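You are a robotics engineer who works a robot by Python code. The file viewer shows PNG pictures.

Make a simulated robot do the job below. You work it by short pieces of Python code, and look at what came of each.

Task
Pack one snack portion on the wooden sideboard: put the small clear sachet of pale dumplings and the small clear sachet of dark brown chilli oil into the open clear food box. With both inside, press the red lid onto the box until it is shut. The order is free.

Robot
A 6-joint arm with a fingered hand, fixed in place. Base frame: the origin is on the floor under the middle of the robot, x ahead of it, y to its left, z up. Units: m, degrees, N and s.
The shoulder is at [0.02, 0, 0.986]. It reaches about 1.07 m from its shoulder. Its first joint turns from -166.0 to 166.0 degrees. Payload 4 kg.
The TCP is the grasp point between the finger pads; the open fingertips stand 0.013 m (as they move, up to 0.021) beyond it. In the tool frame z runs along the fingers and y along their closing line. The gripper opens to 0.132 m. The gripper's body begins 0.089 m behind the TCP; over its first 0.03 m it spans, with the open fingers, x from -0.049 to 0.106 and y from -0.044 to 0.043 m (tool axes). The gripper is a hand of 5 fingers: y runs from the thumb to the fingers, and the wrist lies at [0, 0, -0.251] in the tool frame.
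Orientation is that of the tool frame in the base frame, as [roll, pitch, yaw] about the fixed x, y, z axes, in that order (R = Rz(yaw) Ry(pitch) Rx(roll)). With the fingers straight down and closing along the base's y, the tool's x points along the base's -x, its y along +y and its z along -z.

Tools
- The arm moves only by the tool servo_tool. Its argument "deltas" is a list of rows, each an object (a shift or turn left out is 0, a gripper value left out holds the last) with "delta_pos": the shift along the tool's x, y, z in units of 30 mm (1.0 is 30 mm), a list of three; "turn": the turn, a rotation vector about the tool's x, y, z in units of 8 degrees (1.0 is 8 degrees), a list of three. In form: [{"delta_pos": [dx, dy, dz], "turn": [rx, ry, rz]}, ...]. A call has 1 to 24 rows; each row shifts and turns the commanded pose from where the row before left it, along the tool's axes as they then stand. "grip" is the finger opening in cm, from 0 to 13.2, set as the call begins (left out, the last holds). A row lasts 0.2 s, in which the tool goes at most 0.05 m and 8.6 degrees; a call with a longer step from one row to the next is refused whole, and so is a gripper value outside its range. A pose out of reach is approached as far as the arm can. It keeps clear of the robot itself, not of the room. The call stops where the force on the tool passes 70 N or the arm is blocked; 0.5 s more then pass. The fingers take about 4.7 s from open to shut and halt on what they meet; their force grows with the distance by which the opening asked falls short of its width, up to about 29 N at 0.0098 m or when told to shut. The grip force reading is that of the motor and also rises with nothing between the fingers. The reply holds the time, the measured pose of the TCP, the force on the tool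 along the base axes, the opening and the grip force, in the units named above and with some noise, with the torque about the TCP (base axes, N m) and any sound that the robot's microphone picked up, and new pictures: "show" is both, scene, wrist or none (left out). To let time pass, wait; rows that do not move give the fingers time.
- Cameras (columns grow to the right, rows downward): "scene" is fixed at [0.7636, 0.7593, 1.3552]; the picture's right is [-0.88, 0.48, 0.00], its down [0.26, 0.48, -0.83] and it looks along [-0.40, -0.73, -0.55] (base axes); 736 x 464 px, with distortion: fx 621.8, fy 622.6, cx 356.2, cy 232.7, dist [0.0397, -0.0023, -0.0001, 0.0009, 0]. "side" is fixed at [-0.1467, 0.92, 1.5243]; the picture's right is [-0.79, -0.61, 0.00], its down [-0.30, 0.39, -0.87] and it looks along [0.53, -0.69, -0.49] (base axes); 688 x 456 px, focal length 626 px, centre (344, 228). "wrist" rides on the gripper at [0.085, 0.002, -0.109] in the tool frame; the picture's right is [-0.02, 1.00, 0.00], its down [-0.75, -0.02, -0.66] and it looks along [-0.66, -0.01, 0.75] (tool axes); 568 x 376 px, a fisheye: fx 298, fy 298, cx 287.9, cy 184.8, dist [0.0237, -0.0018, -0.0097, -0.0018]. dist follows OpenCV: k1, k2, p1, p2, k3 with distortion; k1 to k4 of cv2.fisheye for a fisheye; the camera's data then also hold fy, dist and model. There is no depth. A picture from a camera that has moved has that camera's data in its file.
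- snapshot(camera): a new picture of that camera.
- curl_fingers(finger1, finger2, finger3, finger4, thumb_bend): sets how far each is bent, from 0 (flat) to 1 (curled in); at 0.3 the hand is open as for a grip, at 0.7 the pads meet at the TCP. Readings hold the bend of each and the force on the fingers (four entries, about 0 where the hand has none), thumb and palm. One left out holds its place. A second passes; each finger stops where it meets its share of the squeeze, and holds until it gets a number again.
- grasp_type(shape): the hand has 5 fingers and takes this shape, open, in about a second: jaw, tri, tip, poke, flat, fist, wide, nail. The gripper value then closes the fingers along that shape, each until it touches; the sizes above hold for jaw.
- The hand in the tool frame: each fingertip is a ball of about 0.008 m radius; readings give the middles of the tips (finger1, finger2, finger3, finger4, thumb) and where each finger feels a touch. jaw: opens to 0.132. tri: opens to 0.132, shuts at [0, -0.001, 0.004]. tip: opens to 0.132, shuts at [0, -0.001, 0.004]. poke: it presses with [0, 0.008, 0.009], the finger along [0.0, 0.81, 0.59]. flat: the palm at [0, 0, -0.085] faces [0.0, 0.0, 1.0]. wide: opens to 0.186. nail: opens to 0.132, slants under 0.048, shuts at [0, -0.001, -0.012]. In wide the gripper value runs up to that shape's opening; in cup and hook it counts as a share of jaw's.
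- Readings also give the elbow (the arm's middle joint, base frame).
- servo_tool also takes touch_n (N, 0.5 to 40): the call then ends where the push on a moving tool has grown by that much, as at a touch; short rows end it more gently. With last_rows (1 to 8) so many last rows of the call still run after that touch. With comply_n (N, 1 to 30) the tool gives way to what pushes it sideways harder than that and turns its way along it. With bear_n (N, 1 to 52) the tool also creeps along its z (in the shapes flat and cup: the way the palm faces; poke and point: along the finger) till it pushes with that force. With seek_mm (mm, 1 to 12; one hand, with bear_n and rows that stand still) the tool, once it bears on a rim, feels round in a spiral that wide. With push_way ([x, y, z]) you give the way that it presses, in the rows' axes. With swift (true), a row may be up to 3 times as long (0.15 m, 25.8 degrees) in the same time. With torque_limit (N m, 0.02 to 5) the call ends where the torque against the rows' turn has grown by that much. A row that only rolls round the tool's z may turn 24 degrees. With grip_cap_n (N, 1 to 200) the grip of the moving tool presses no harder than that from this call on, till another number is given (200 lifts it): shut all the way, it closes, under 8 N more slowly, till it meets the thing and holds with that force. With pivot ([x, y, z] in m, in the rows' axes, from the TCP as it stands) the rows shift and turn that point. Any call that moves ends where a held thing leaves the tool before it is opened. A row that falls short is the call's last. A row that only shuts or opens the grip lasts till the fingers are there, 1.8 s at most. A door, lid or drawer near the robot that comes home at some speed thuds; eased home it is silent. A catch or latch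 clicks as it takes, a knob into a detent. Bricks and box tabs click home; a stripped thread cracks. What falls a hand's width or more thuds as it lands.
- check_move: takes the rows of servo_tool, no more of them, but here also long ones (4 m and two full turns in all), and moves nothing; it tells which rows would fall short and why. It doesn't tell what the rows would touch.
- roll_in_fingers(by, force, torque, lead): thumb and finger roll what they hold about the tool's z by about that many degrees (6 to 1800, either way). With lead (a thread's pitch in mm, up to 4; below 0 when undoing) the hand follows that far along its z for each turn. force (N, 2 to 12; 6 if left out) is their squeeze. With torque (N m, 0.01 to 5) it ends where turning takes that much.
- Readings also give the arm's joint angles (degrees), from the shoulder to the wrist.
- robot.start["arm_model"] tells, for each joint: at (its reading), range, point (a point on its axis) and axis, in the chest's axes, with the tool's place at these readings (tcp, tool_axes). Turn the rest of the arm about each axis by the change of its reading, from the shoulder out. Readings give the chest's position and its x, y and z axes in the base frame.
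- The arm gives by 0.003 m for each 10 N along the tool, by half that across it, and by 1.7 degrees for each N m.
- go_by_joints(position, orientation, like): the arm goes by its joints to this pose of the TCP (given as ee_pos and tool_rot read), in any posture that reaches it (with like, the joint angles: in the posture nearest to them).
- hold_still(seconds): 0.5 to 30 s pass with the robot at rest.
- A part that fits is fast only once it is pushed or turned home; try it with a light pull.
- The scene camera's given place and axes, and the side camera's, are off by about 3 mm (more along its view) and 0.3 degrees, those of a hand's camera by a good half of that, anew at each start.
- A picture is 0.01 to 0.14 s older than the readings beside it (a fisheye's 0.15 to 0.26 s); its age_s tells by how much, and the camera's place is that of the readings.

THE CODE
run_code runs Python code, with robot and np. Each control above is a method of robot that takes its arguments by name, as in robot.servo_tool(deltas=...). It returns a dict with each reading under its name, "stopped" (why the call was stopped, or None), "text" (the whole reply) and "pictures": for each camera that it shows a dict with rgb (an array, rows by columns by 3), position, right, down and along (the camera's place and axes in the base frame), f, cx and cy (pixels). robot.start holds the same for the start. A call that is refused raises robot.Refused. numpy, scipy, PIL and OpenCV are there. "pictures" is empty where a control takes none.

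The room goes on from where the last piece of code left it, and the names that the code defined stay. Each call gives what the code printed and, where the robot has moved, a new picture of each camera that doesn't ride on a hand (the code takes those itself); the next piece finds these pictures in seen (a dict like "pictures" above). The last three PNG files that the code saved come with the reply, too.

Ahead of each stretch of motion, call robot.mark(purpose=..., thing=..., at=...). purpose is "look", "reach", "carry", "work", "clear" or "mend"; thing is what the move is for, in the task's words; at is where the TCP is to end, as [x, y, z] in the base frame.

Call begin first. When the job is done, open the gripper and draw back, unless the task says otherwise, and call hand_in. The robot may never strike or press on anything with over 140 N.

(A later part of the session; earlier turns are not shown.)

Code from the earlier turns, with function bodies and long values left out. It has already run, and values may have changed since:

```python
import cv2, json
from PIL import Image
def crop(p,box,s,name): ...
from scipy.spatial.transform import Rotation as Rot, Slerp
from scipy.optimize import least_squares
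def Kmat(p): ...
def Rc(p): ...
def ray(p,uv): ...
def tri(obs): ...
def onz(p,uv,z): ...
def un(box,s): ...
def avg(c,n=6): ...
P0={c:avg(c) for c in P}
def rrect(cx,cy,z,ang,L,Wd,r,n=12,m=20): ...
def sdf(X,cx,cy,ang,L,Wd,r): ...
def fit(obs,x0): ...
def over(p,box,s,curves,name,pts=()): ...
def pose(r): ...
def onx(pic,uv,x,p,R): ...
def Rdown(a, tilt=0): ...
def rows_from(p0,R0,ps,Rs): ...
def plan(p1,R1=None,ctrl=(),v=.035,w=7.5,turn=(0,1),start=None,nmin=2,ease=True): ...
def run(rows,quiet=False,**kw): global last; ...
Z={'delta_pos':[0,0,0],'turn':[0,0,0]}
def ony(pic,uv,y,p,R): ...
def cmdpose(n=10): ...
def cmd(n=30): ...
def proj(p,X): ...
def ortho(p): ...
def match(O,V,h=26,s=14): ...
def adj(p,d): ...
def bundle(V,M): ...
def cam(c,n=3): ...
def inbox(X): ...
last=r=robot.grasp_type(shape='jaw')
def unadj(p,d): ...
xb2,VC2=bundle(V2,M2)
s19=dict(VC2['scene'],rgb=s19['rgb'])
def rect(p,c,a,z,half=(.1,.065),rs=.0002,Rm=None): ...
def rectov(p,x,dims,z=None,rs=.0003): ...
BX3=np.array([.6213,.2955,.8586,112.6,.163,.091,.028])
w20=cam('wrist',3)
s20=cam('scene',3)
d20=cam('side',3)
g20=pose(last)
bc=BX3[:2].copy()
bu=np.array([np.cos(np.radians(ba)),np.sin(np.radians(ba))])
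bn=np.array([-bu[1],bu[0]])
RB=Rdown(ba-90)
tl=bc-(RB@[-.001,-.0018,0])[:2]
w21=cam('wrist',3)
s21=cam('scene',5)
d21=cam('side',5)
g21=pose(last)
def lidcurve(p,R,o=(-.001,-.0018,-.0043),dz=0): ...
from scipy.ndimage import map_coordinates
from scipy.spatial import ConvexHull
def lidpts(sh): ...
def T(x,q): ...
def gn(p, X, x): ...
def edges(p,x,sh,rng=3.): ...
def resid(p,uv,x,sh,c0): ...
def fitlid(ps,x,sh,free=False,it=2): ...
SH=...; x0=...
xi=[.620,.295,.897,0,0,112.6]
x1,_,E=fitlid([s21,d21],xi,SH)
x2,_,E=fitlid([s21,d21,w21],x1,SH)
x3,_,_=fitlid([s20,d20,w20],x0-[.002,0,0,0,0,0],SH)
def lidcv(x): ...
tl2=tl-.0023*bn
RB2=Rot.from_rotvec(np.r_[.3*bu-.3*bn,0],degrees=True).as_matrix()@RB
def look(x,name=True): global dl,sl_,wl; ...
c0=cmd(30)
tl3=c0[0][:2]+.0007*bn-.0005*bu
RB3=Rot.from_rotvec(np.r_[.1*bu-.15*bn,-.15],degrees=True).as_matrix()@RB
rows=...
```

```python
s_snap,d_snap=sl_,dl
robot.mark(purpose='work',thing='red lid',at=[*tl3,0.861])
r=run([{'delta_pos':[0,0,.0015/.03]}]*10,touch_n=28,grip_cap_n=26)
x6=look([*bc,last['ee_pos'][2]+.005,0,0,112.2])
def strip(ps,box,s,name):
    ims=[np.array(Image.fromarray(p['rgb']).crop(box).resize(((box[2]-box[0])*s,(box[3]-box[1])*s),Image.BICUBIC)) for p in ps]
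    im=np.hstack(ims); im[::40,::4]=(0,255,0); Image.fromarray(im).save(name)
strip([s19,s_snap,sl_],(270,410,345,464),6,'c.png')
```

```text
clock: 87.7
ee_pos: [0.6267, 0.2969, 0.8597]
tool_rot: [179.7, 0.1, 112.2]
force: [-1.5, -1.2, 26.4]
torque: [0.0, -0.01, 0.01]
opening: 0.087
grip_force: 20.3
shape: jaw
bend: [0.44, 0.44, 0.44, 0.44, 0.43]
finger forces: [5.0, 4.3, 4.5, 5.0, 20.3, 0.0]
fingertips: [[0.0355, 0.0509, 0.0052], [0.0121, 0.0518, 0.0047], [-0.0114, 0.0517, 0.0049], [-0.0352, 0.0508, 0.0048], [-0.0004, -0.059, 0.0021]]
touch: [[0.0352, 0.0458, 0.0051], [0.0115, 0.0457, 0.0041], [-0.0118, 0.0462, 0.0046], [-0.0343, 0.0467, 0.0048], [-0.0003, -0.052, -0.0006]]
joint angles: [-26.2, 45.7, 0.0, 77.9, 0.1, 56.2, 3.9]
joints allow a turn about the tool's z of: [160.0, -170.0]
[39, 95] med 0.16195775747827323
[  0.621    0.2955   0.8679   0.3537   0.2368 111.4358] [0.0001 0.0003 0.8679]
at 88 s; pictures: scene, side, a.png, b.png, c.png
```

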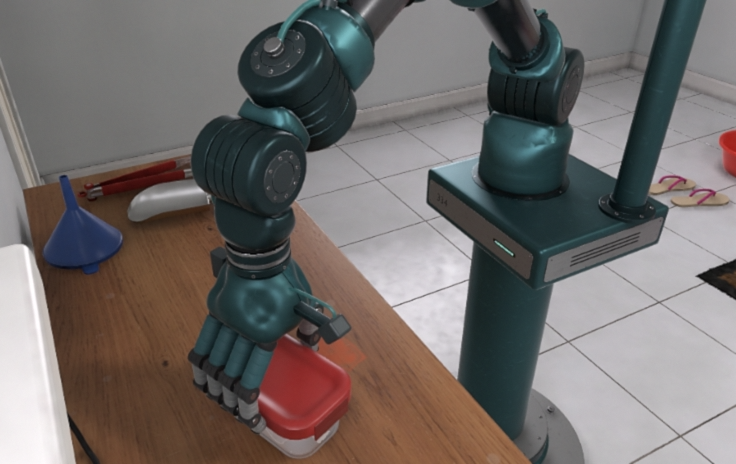

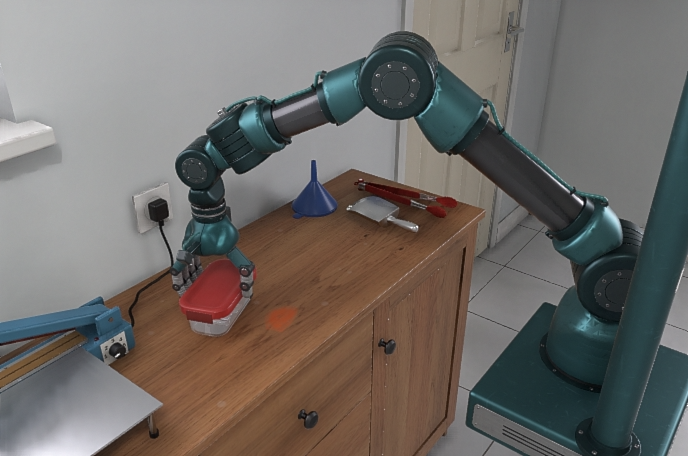

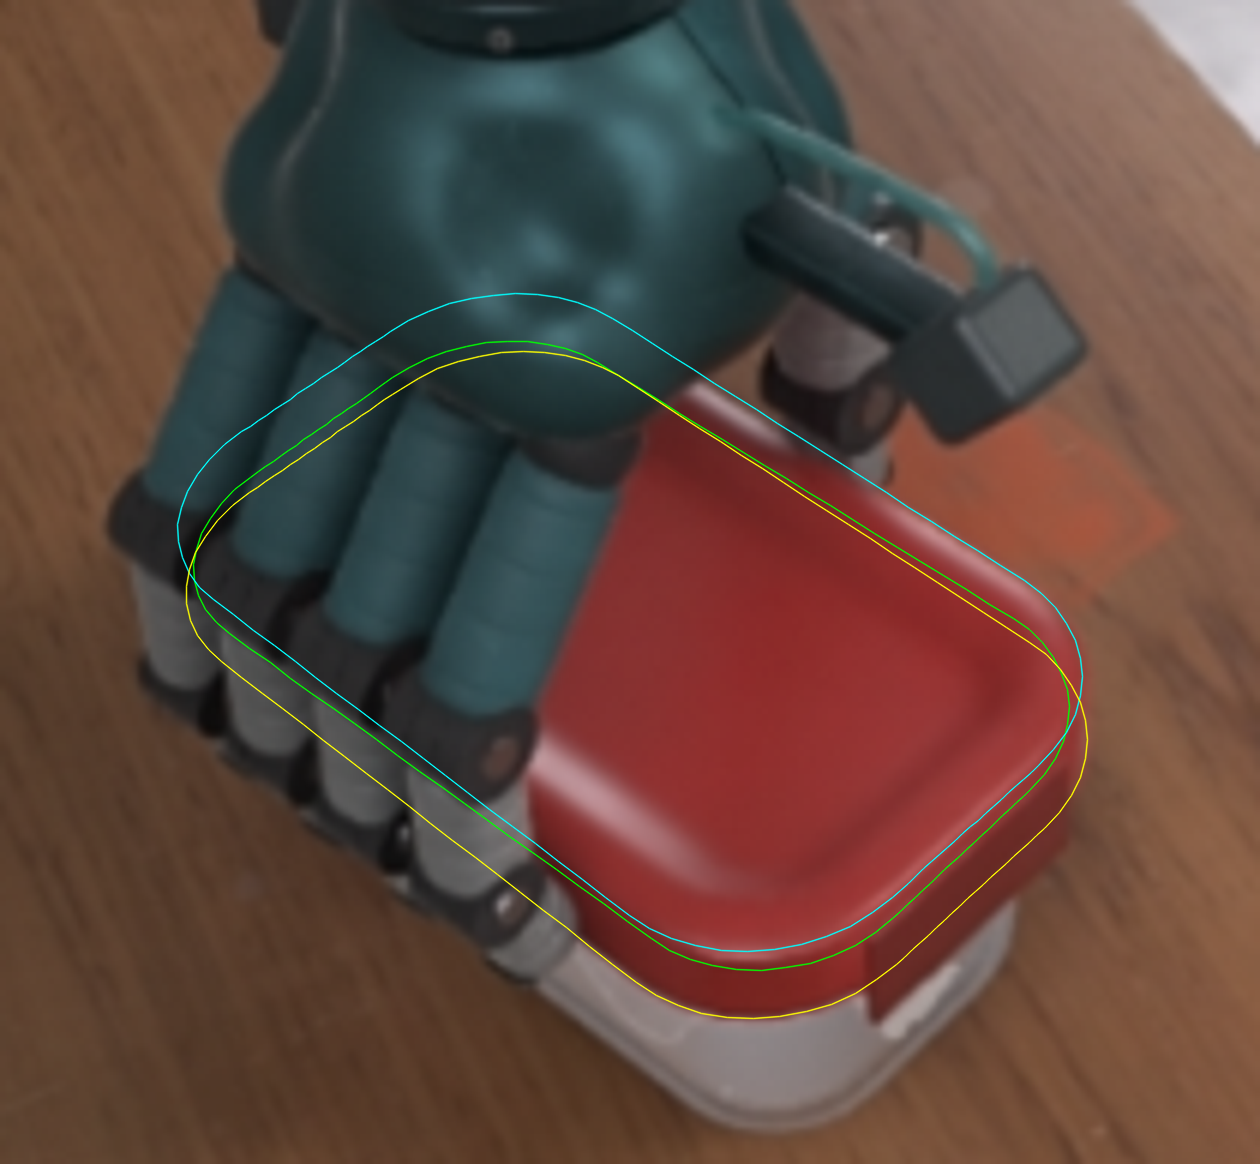

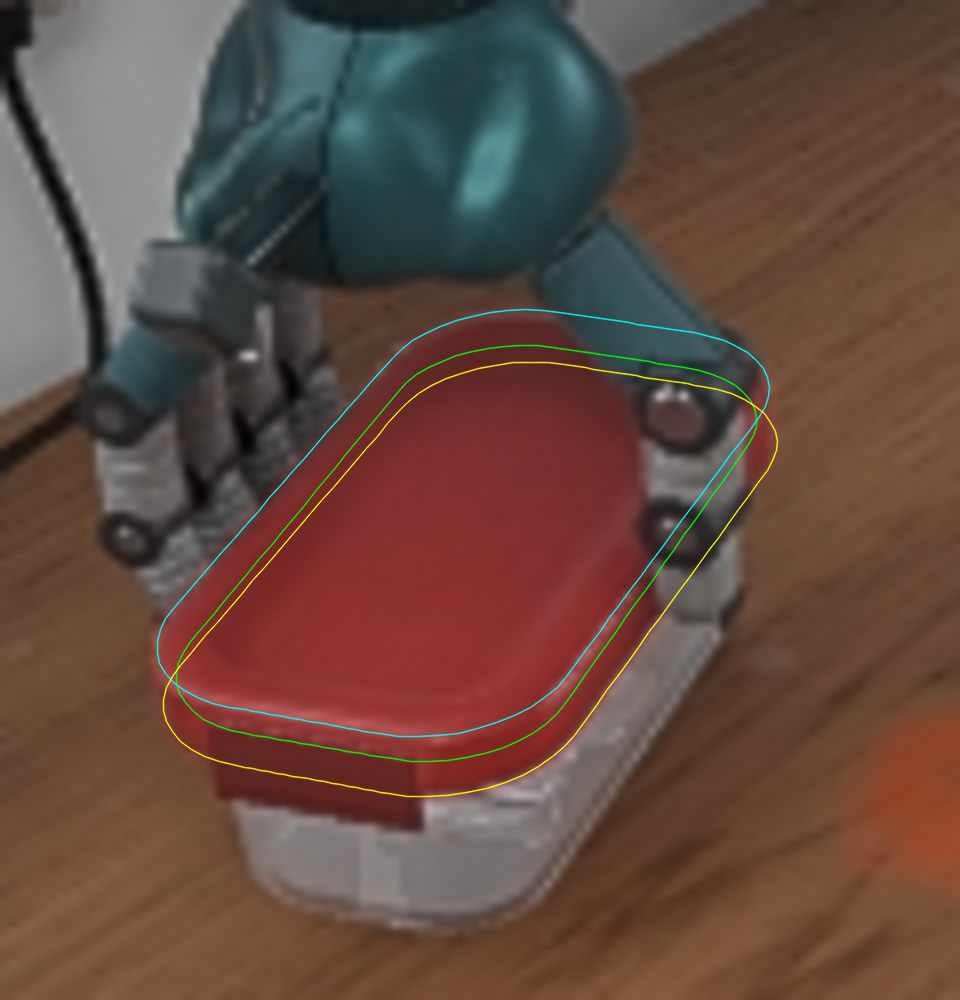

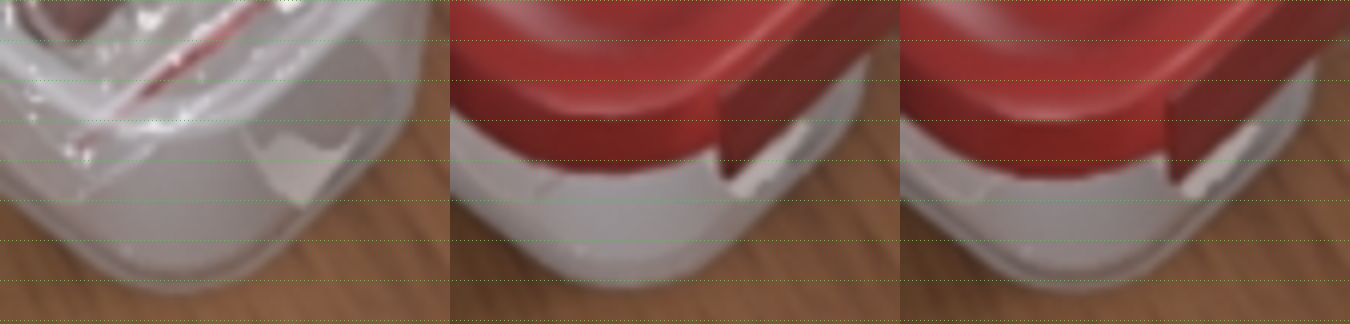

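```python
s_pr,d_pr=sl_,dl
c0=cmd(20); print(c0[0])
robot.mark(purpose='work',thing='red lid',at=[*tl3,0.870])
r=run(plan([*c0[0][:2],.870],RB3,v=.004,start=(c0[0],RB3))+[Z]*2)
x7=look([*bc,last['ee_pos'][2]+.007,0,0,112.])
strip([s_pr,sl_],(210,370,360,464),5,'a.png')
strip([d_pr,dl],(170,260,265,345),7,'b.png')
```

```text
[0.6243 0.2971 0.847 ]
clock: 89.8
ee_pos: [0.6249, 0.297, 0.8699]
tool_rot: [-179.8, 0.1, 112.2]
force: [-0.1, -1.2, -1.0]
mean force: [0.25, -0.01, -1.58]
torque: [0.03, -0.03, -0.01]
opening: 0.0875
grip_force: 22.7
shape: jaw
bend: [0.44, 0.43, 0.43, 0.44, 0.43]
finger forces: [5.9, 5.1, 5.3, 5.7, 22.0, 0.1]
fingertips: [[0.0346, 0.0524, 0.0044], [0.0121, 0.0518, 0.0047], [-0.0114, 0.0517, 0.0049], [-0.035, 0.0517, 0.0055], [-0.0001, -0.0578, 0.0033]]
touch: [[0.0347, 0.0455, 0.0049], [0.0128, 0.0461, 0.0048], [-0.0122, 0.0463, 0.0047], [-0.0346, 0.0459, 0.0057], [0.0006, -0.0511, 0.0005]]
joint angles: [-26.2, 45.1, 0.0, 77.3, 0.2, 57.8, 3.9]
joints allow a turn about the tool's z of: [160.0, -170.0]
[40, 99] med 0.2200984475017103
[  0.6203   0.2946   0.875   -0.1493  -0.021  111.7994] [-0.0004  0.0013  0.875 ]
at 90 s; pictures: scene, side, a.png, b.png
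```

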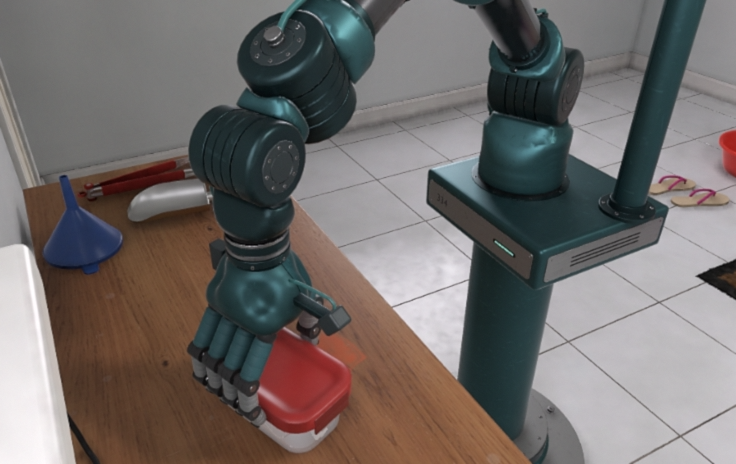

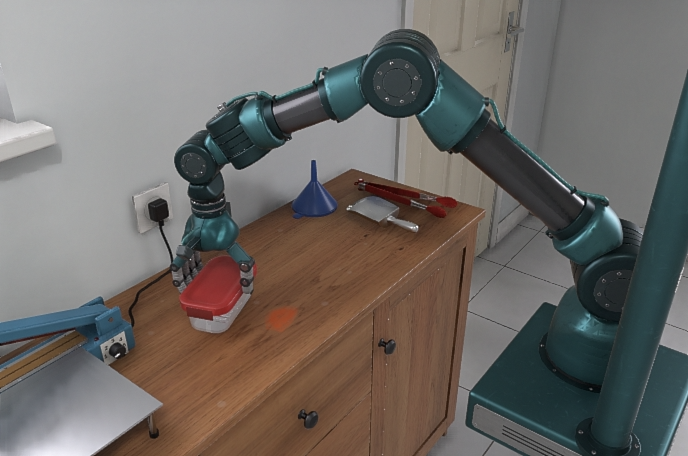

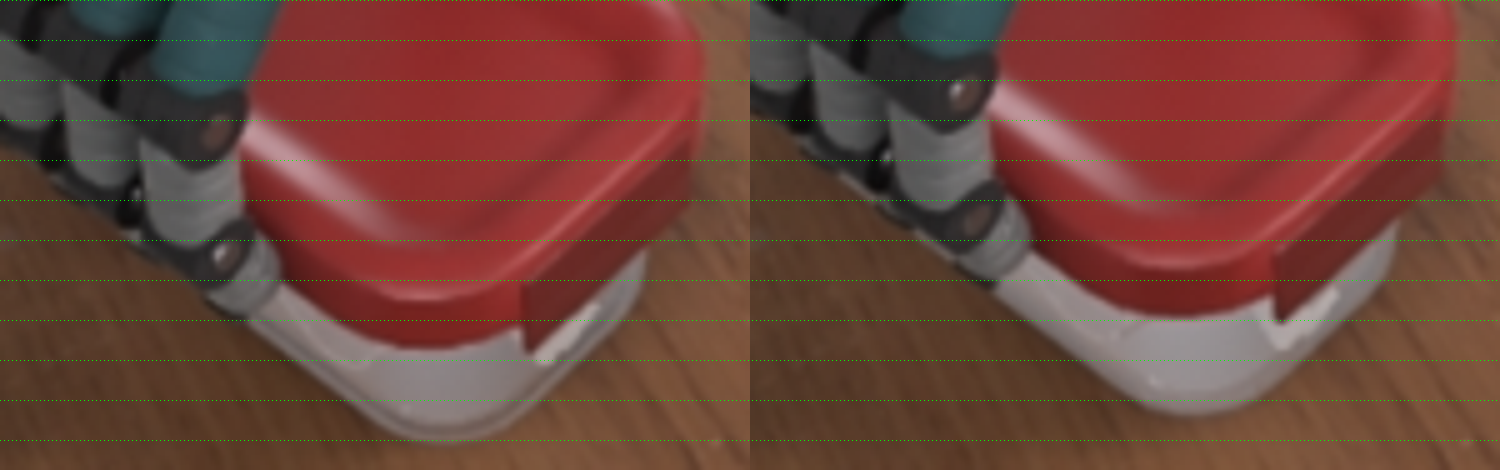

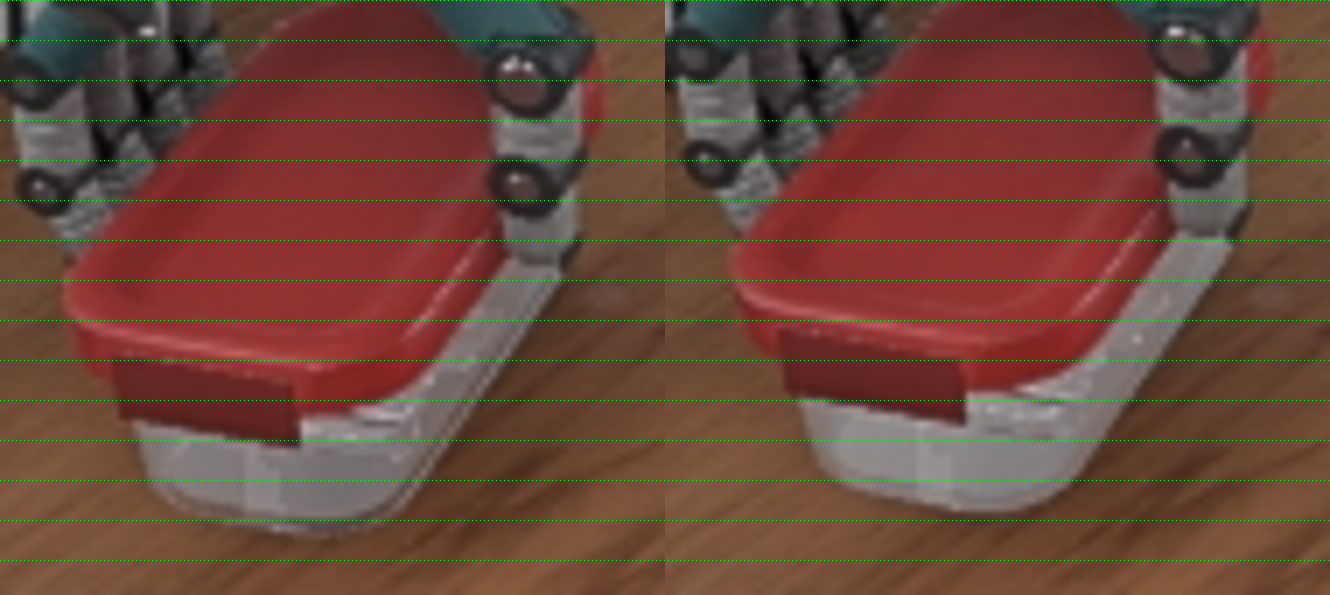

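```python
q=c0[0][:2]
robot.mark(purpose='carry',thing='shut food box',at=[*q,0.862])
r=run(plan([*q,.857],RB3,v=.002,start=(np.array([*q,.870]),RB3)),touch_n=4)
robot.mark(purpose='clear',thing='red lid',at=[.54,.27,1.02])
r=run([Z],grip=12.5,quiet=True); print(r['opening'],r['finger forces'],r['ee_pos'])
if r['opening']>.115:
    p,R=pose(last)
    r=run(plan([.54,.27,1.02],R,ctrl=[[p[0],p[1],.93],[p[0],p[1],.98]],v=.03),grip=13.2)
x8=look([*bc,.868,0,0,112.])
strip([P0['scene'],sl_],(0,130,440,464),2,'c.png')
crop(sl_,(180,300,370,464),6,'a.png'); crop(dl,(160,240,280,345),8,'b.png')
```

```text
clock: 92.2
ee_pos: [0.6238, 0.2962, 0.8623]
tool_rot: [-179.7, 0.1, 112.2]
force: [-0.2, -0.2, 0.5]
torque: [-0.01, 0.03, 0.0]
opening: 0.0875
grip_force: 22.7
shape: jaw
bend: [0.44, 0.43, 0.43, 0.44, 0.43]
finger forces: [5.7, 5.3, 5.3, 5.8, 21.9, 0.0]
fingertips: [[0.0346, 0.0524, 0.0044], [0.0121, 0.0518, 0.0047], [-0.0114, 0.0517, 0.0049], [-0.035, 0.0517, 0.0055], [-0.0001, -0.0578, 0.0033]]
touch: [[0.0353, 0.0457, 0.0049], [0.0116, 0.0462, 0.0045], [-0.0125, 0.0462, 0.0046], [-0.0359, 0.0464, 0.0053], [0.0, -0.0515, 0.0004]]
joint angles: [-26.2, 45.6, 0.0, 77.6, 0.1, 57.1, 4.0]
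joints allow a turn about the tool's z of: [160.0, -170.0]
stopped in row 8: the force on the tool changed by as much as was asked; the commanded pose now lies on the row's line, as far along as the tool got
0.1241 [0.1, 0.1, 0.0, 0.0, 0.0, 0.0] [0.6238, 0.2962, 0.8621]
clock: 96.1
ee_pos: [0.5394, 0.2689, 1.0204]
tool_rot: [-179.9, 0.1, 112.2]
force: [0.3, -0.1, 0.2]
torque: [0.01, 0.01, 0.02]
opening: 0.1311
grip_force: 0.1
shape: jaw
bend: [0.3, 0.3, 0.3, 0.3, 0.3]
finger forces: [0.0, 0.1, 0.2, 0.0, 0.0, 0.0]
fingertips: [[0.0346, 0.0742, 0.0048], [0.012, 0.0746, 0.0055], [-0.0121, 0.0739, 0.0048], [-0.0349, 0.0736, 0.0054], [0.0006, -0.0757, 0.0027]]
joint angles: [-27.6, 26.6, 0.0, 86.3, 0.2, 67.2, 5.2]
joints allow a turn about the tool's z of: [160.0, -170.0]
[121, 136] med 0.13884558279255652
[  0.6205   0.2954   0.8676  -0.0094  -0.1342 112.3059] [0.0002 0.0007 0.8676]
at 96 s; pictures: scene, side, c.png, a.png, b.png
```

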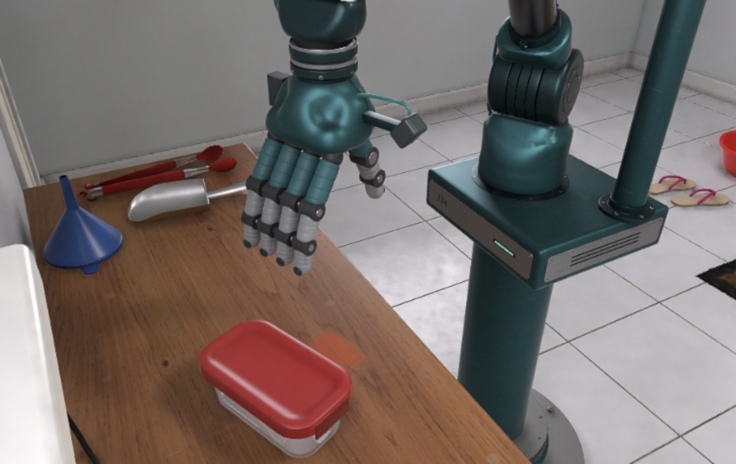

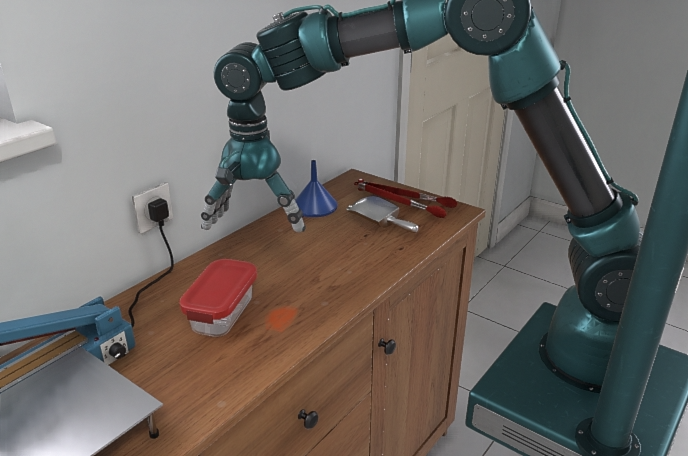

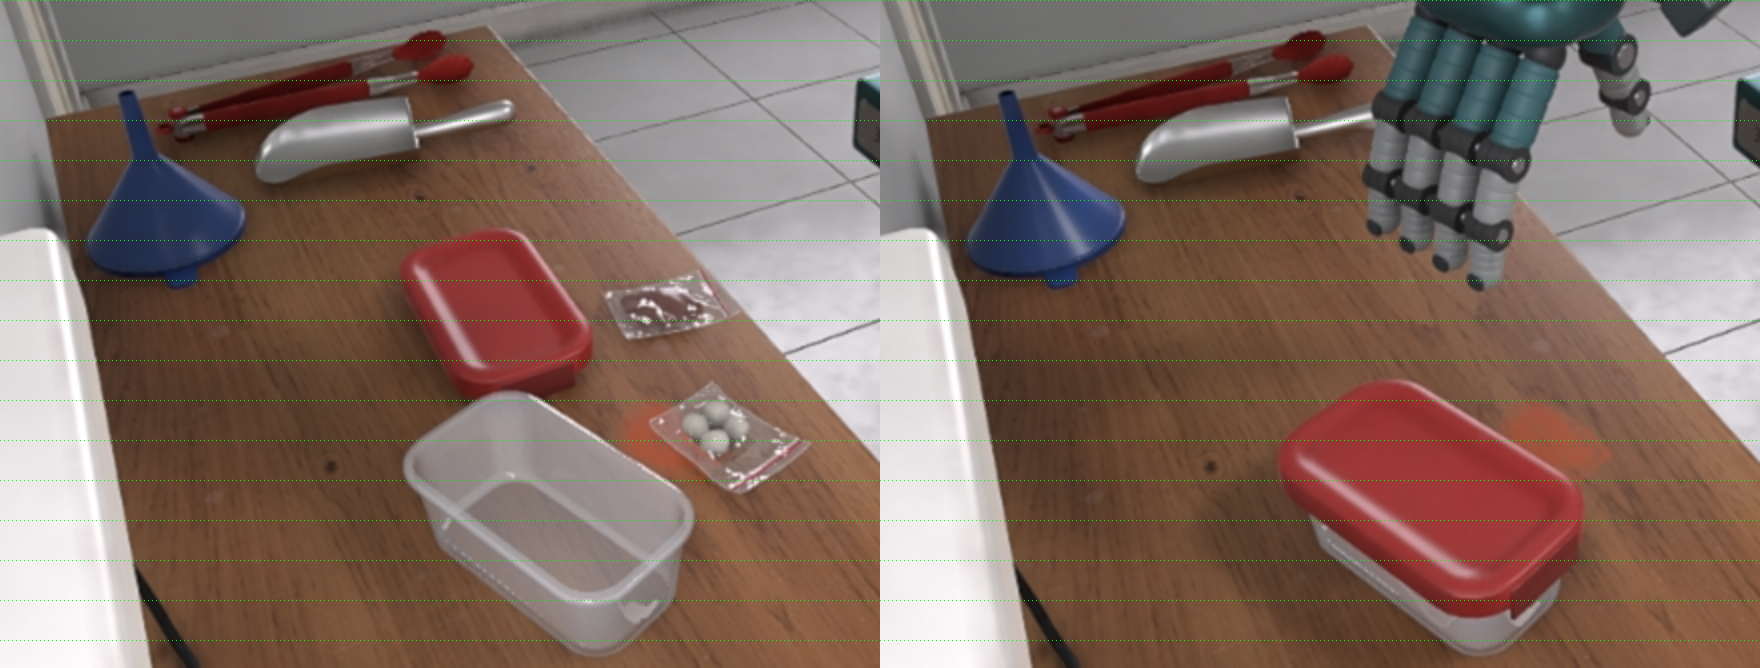

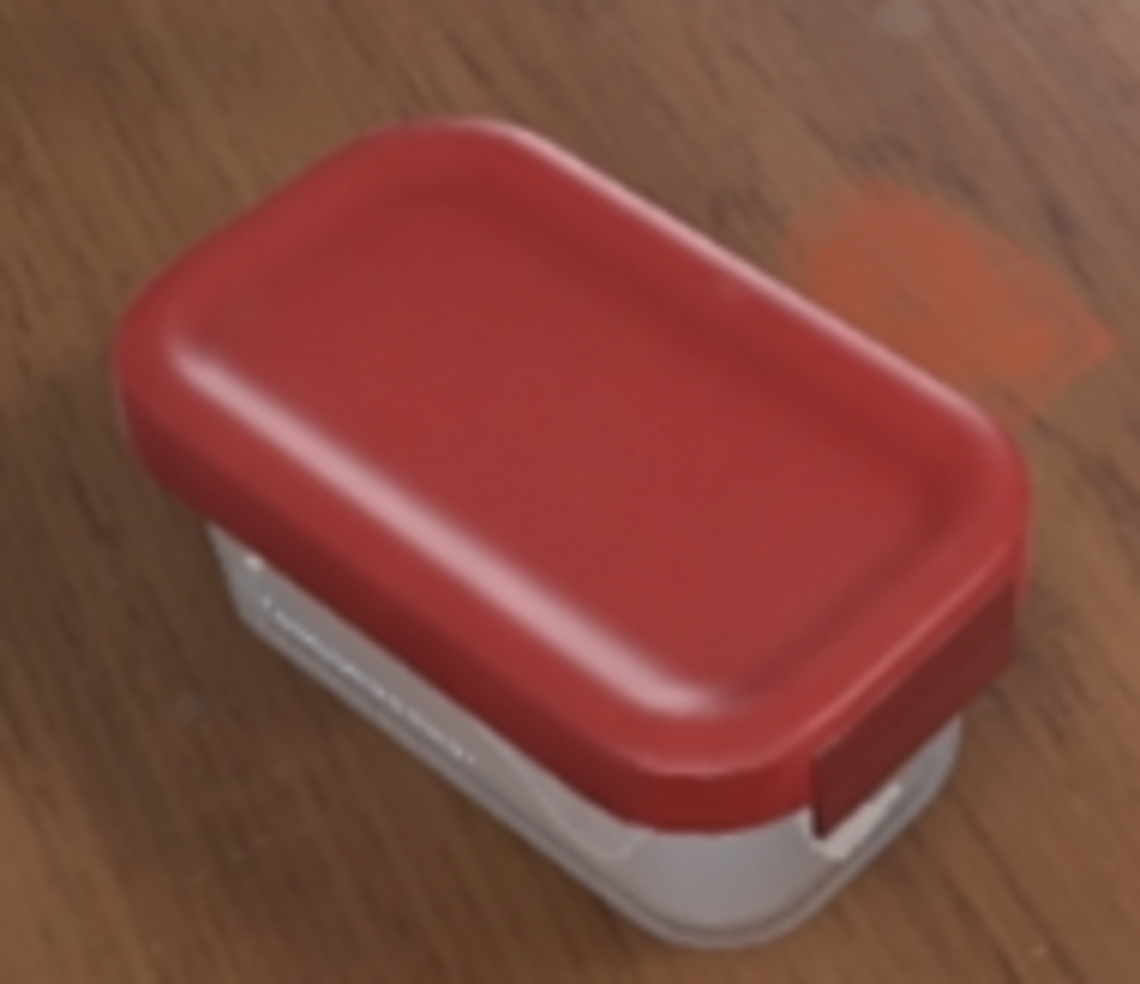

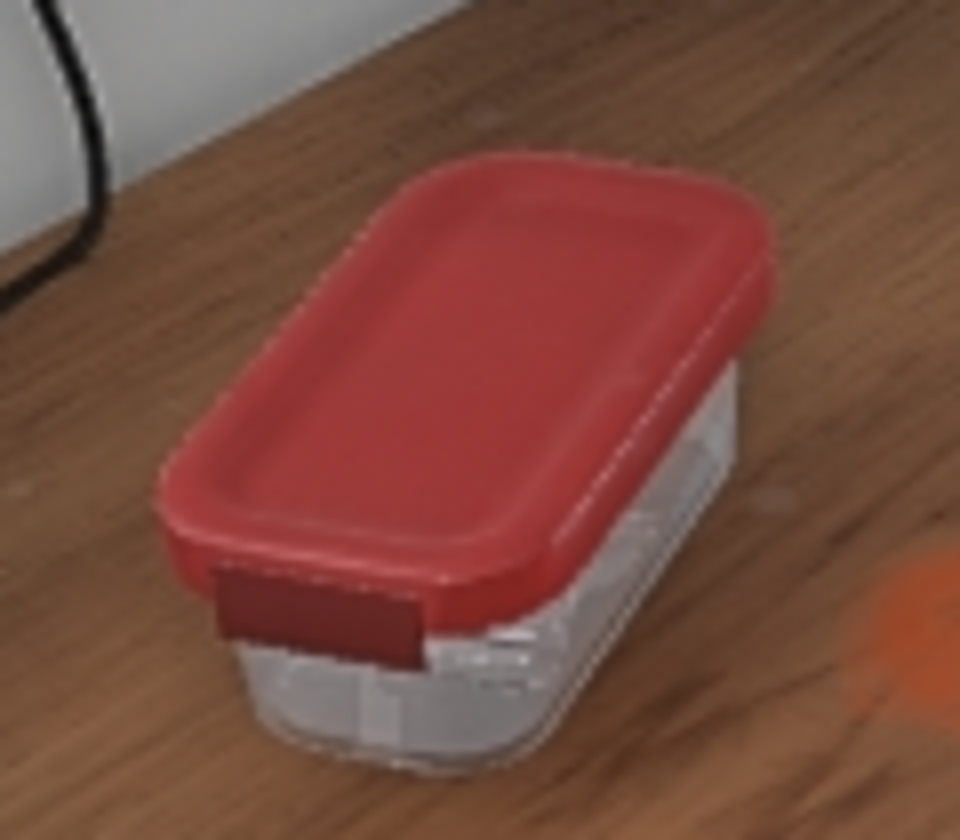

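Request:
hand_in()

```text
Handed in.
```

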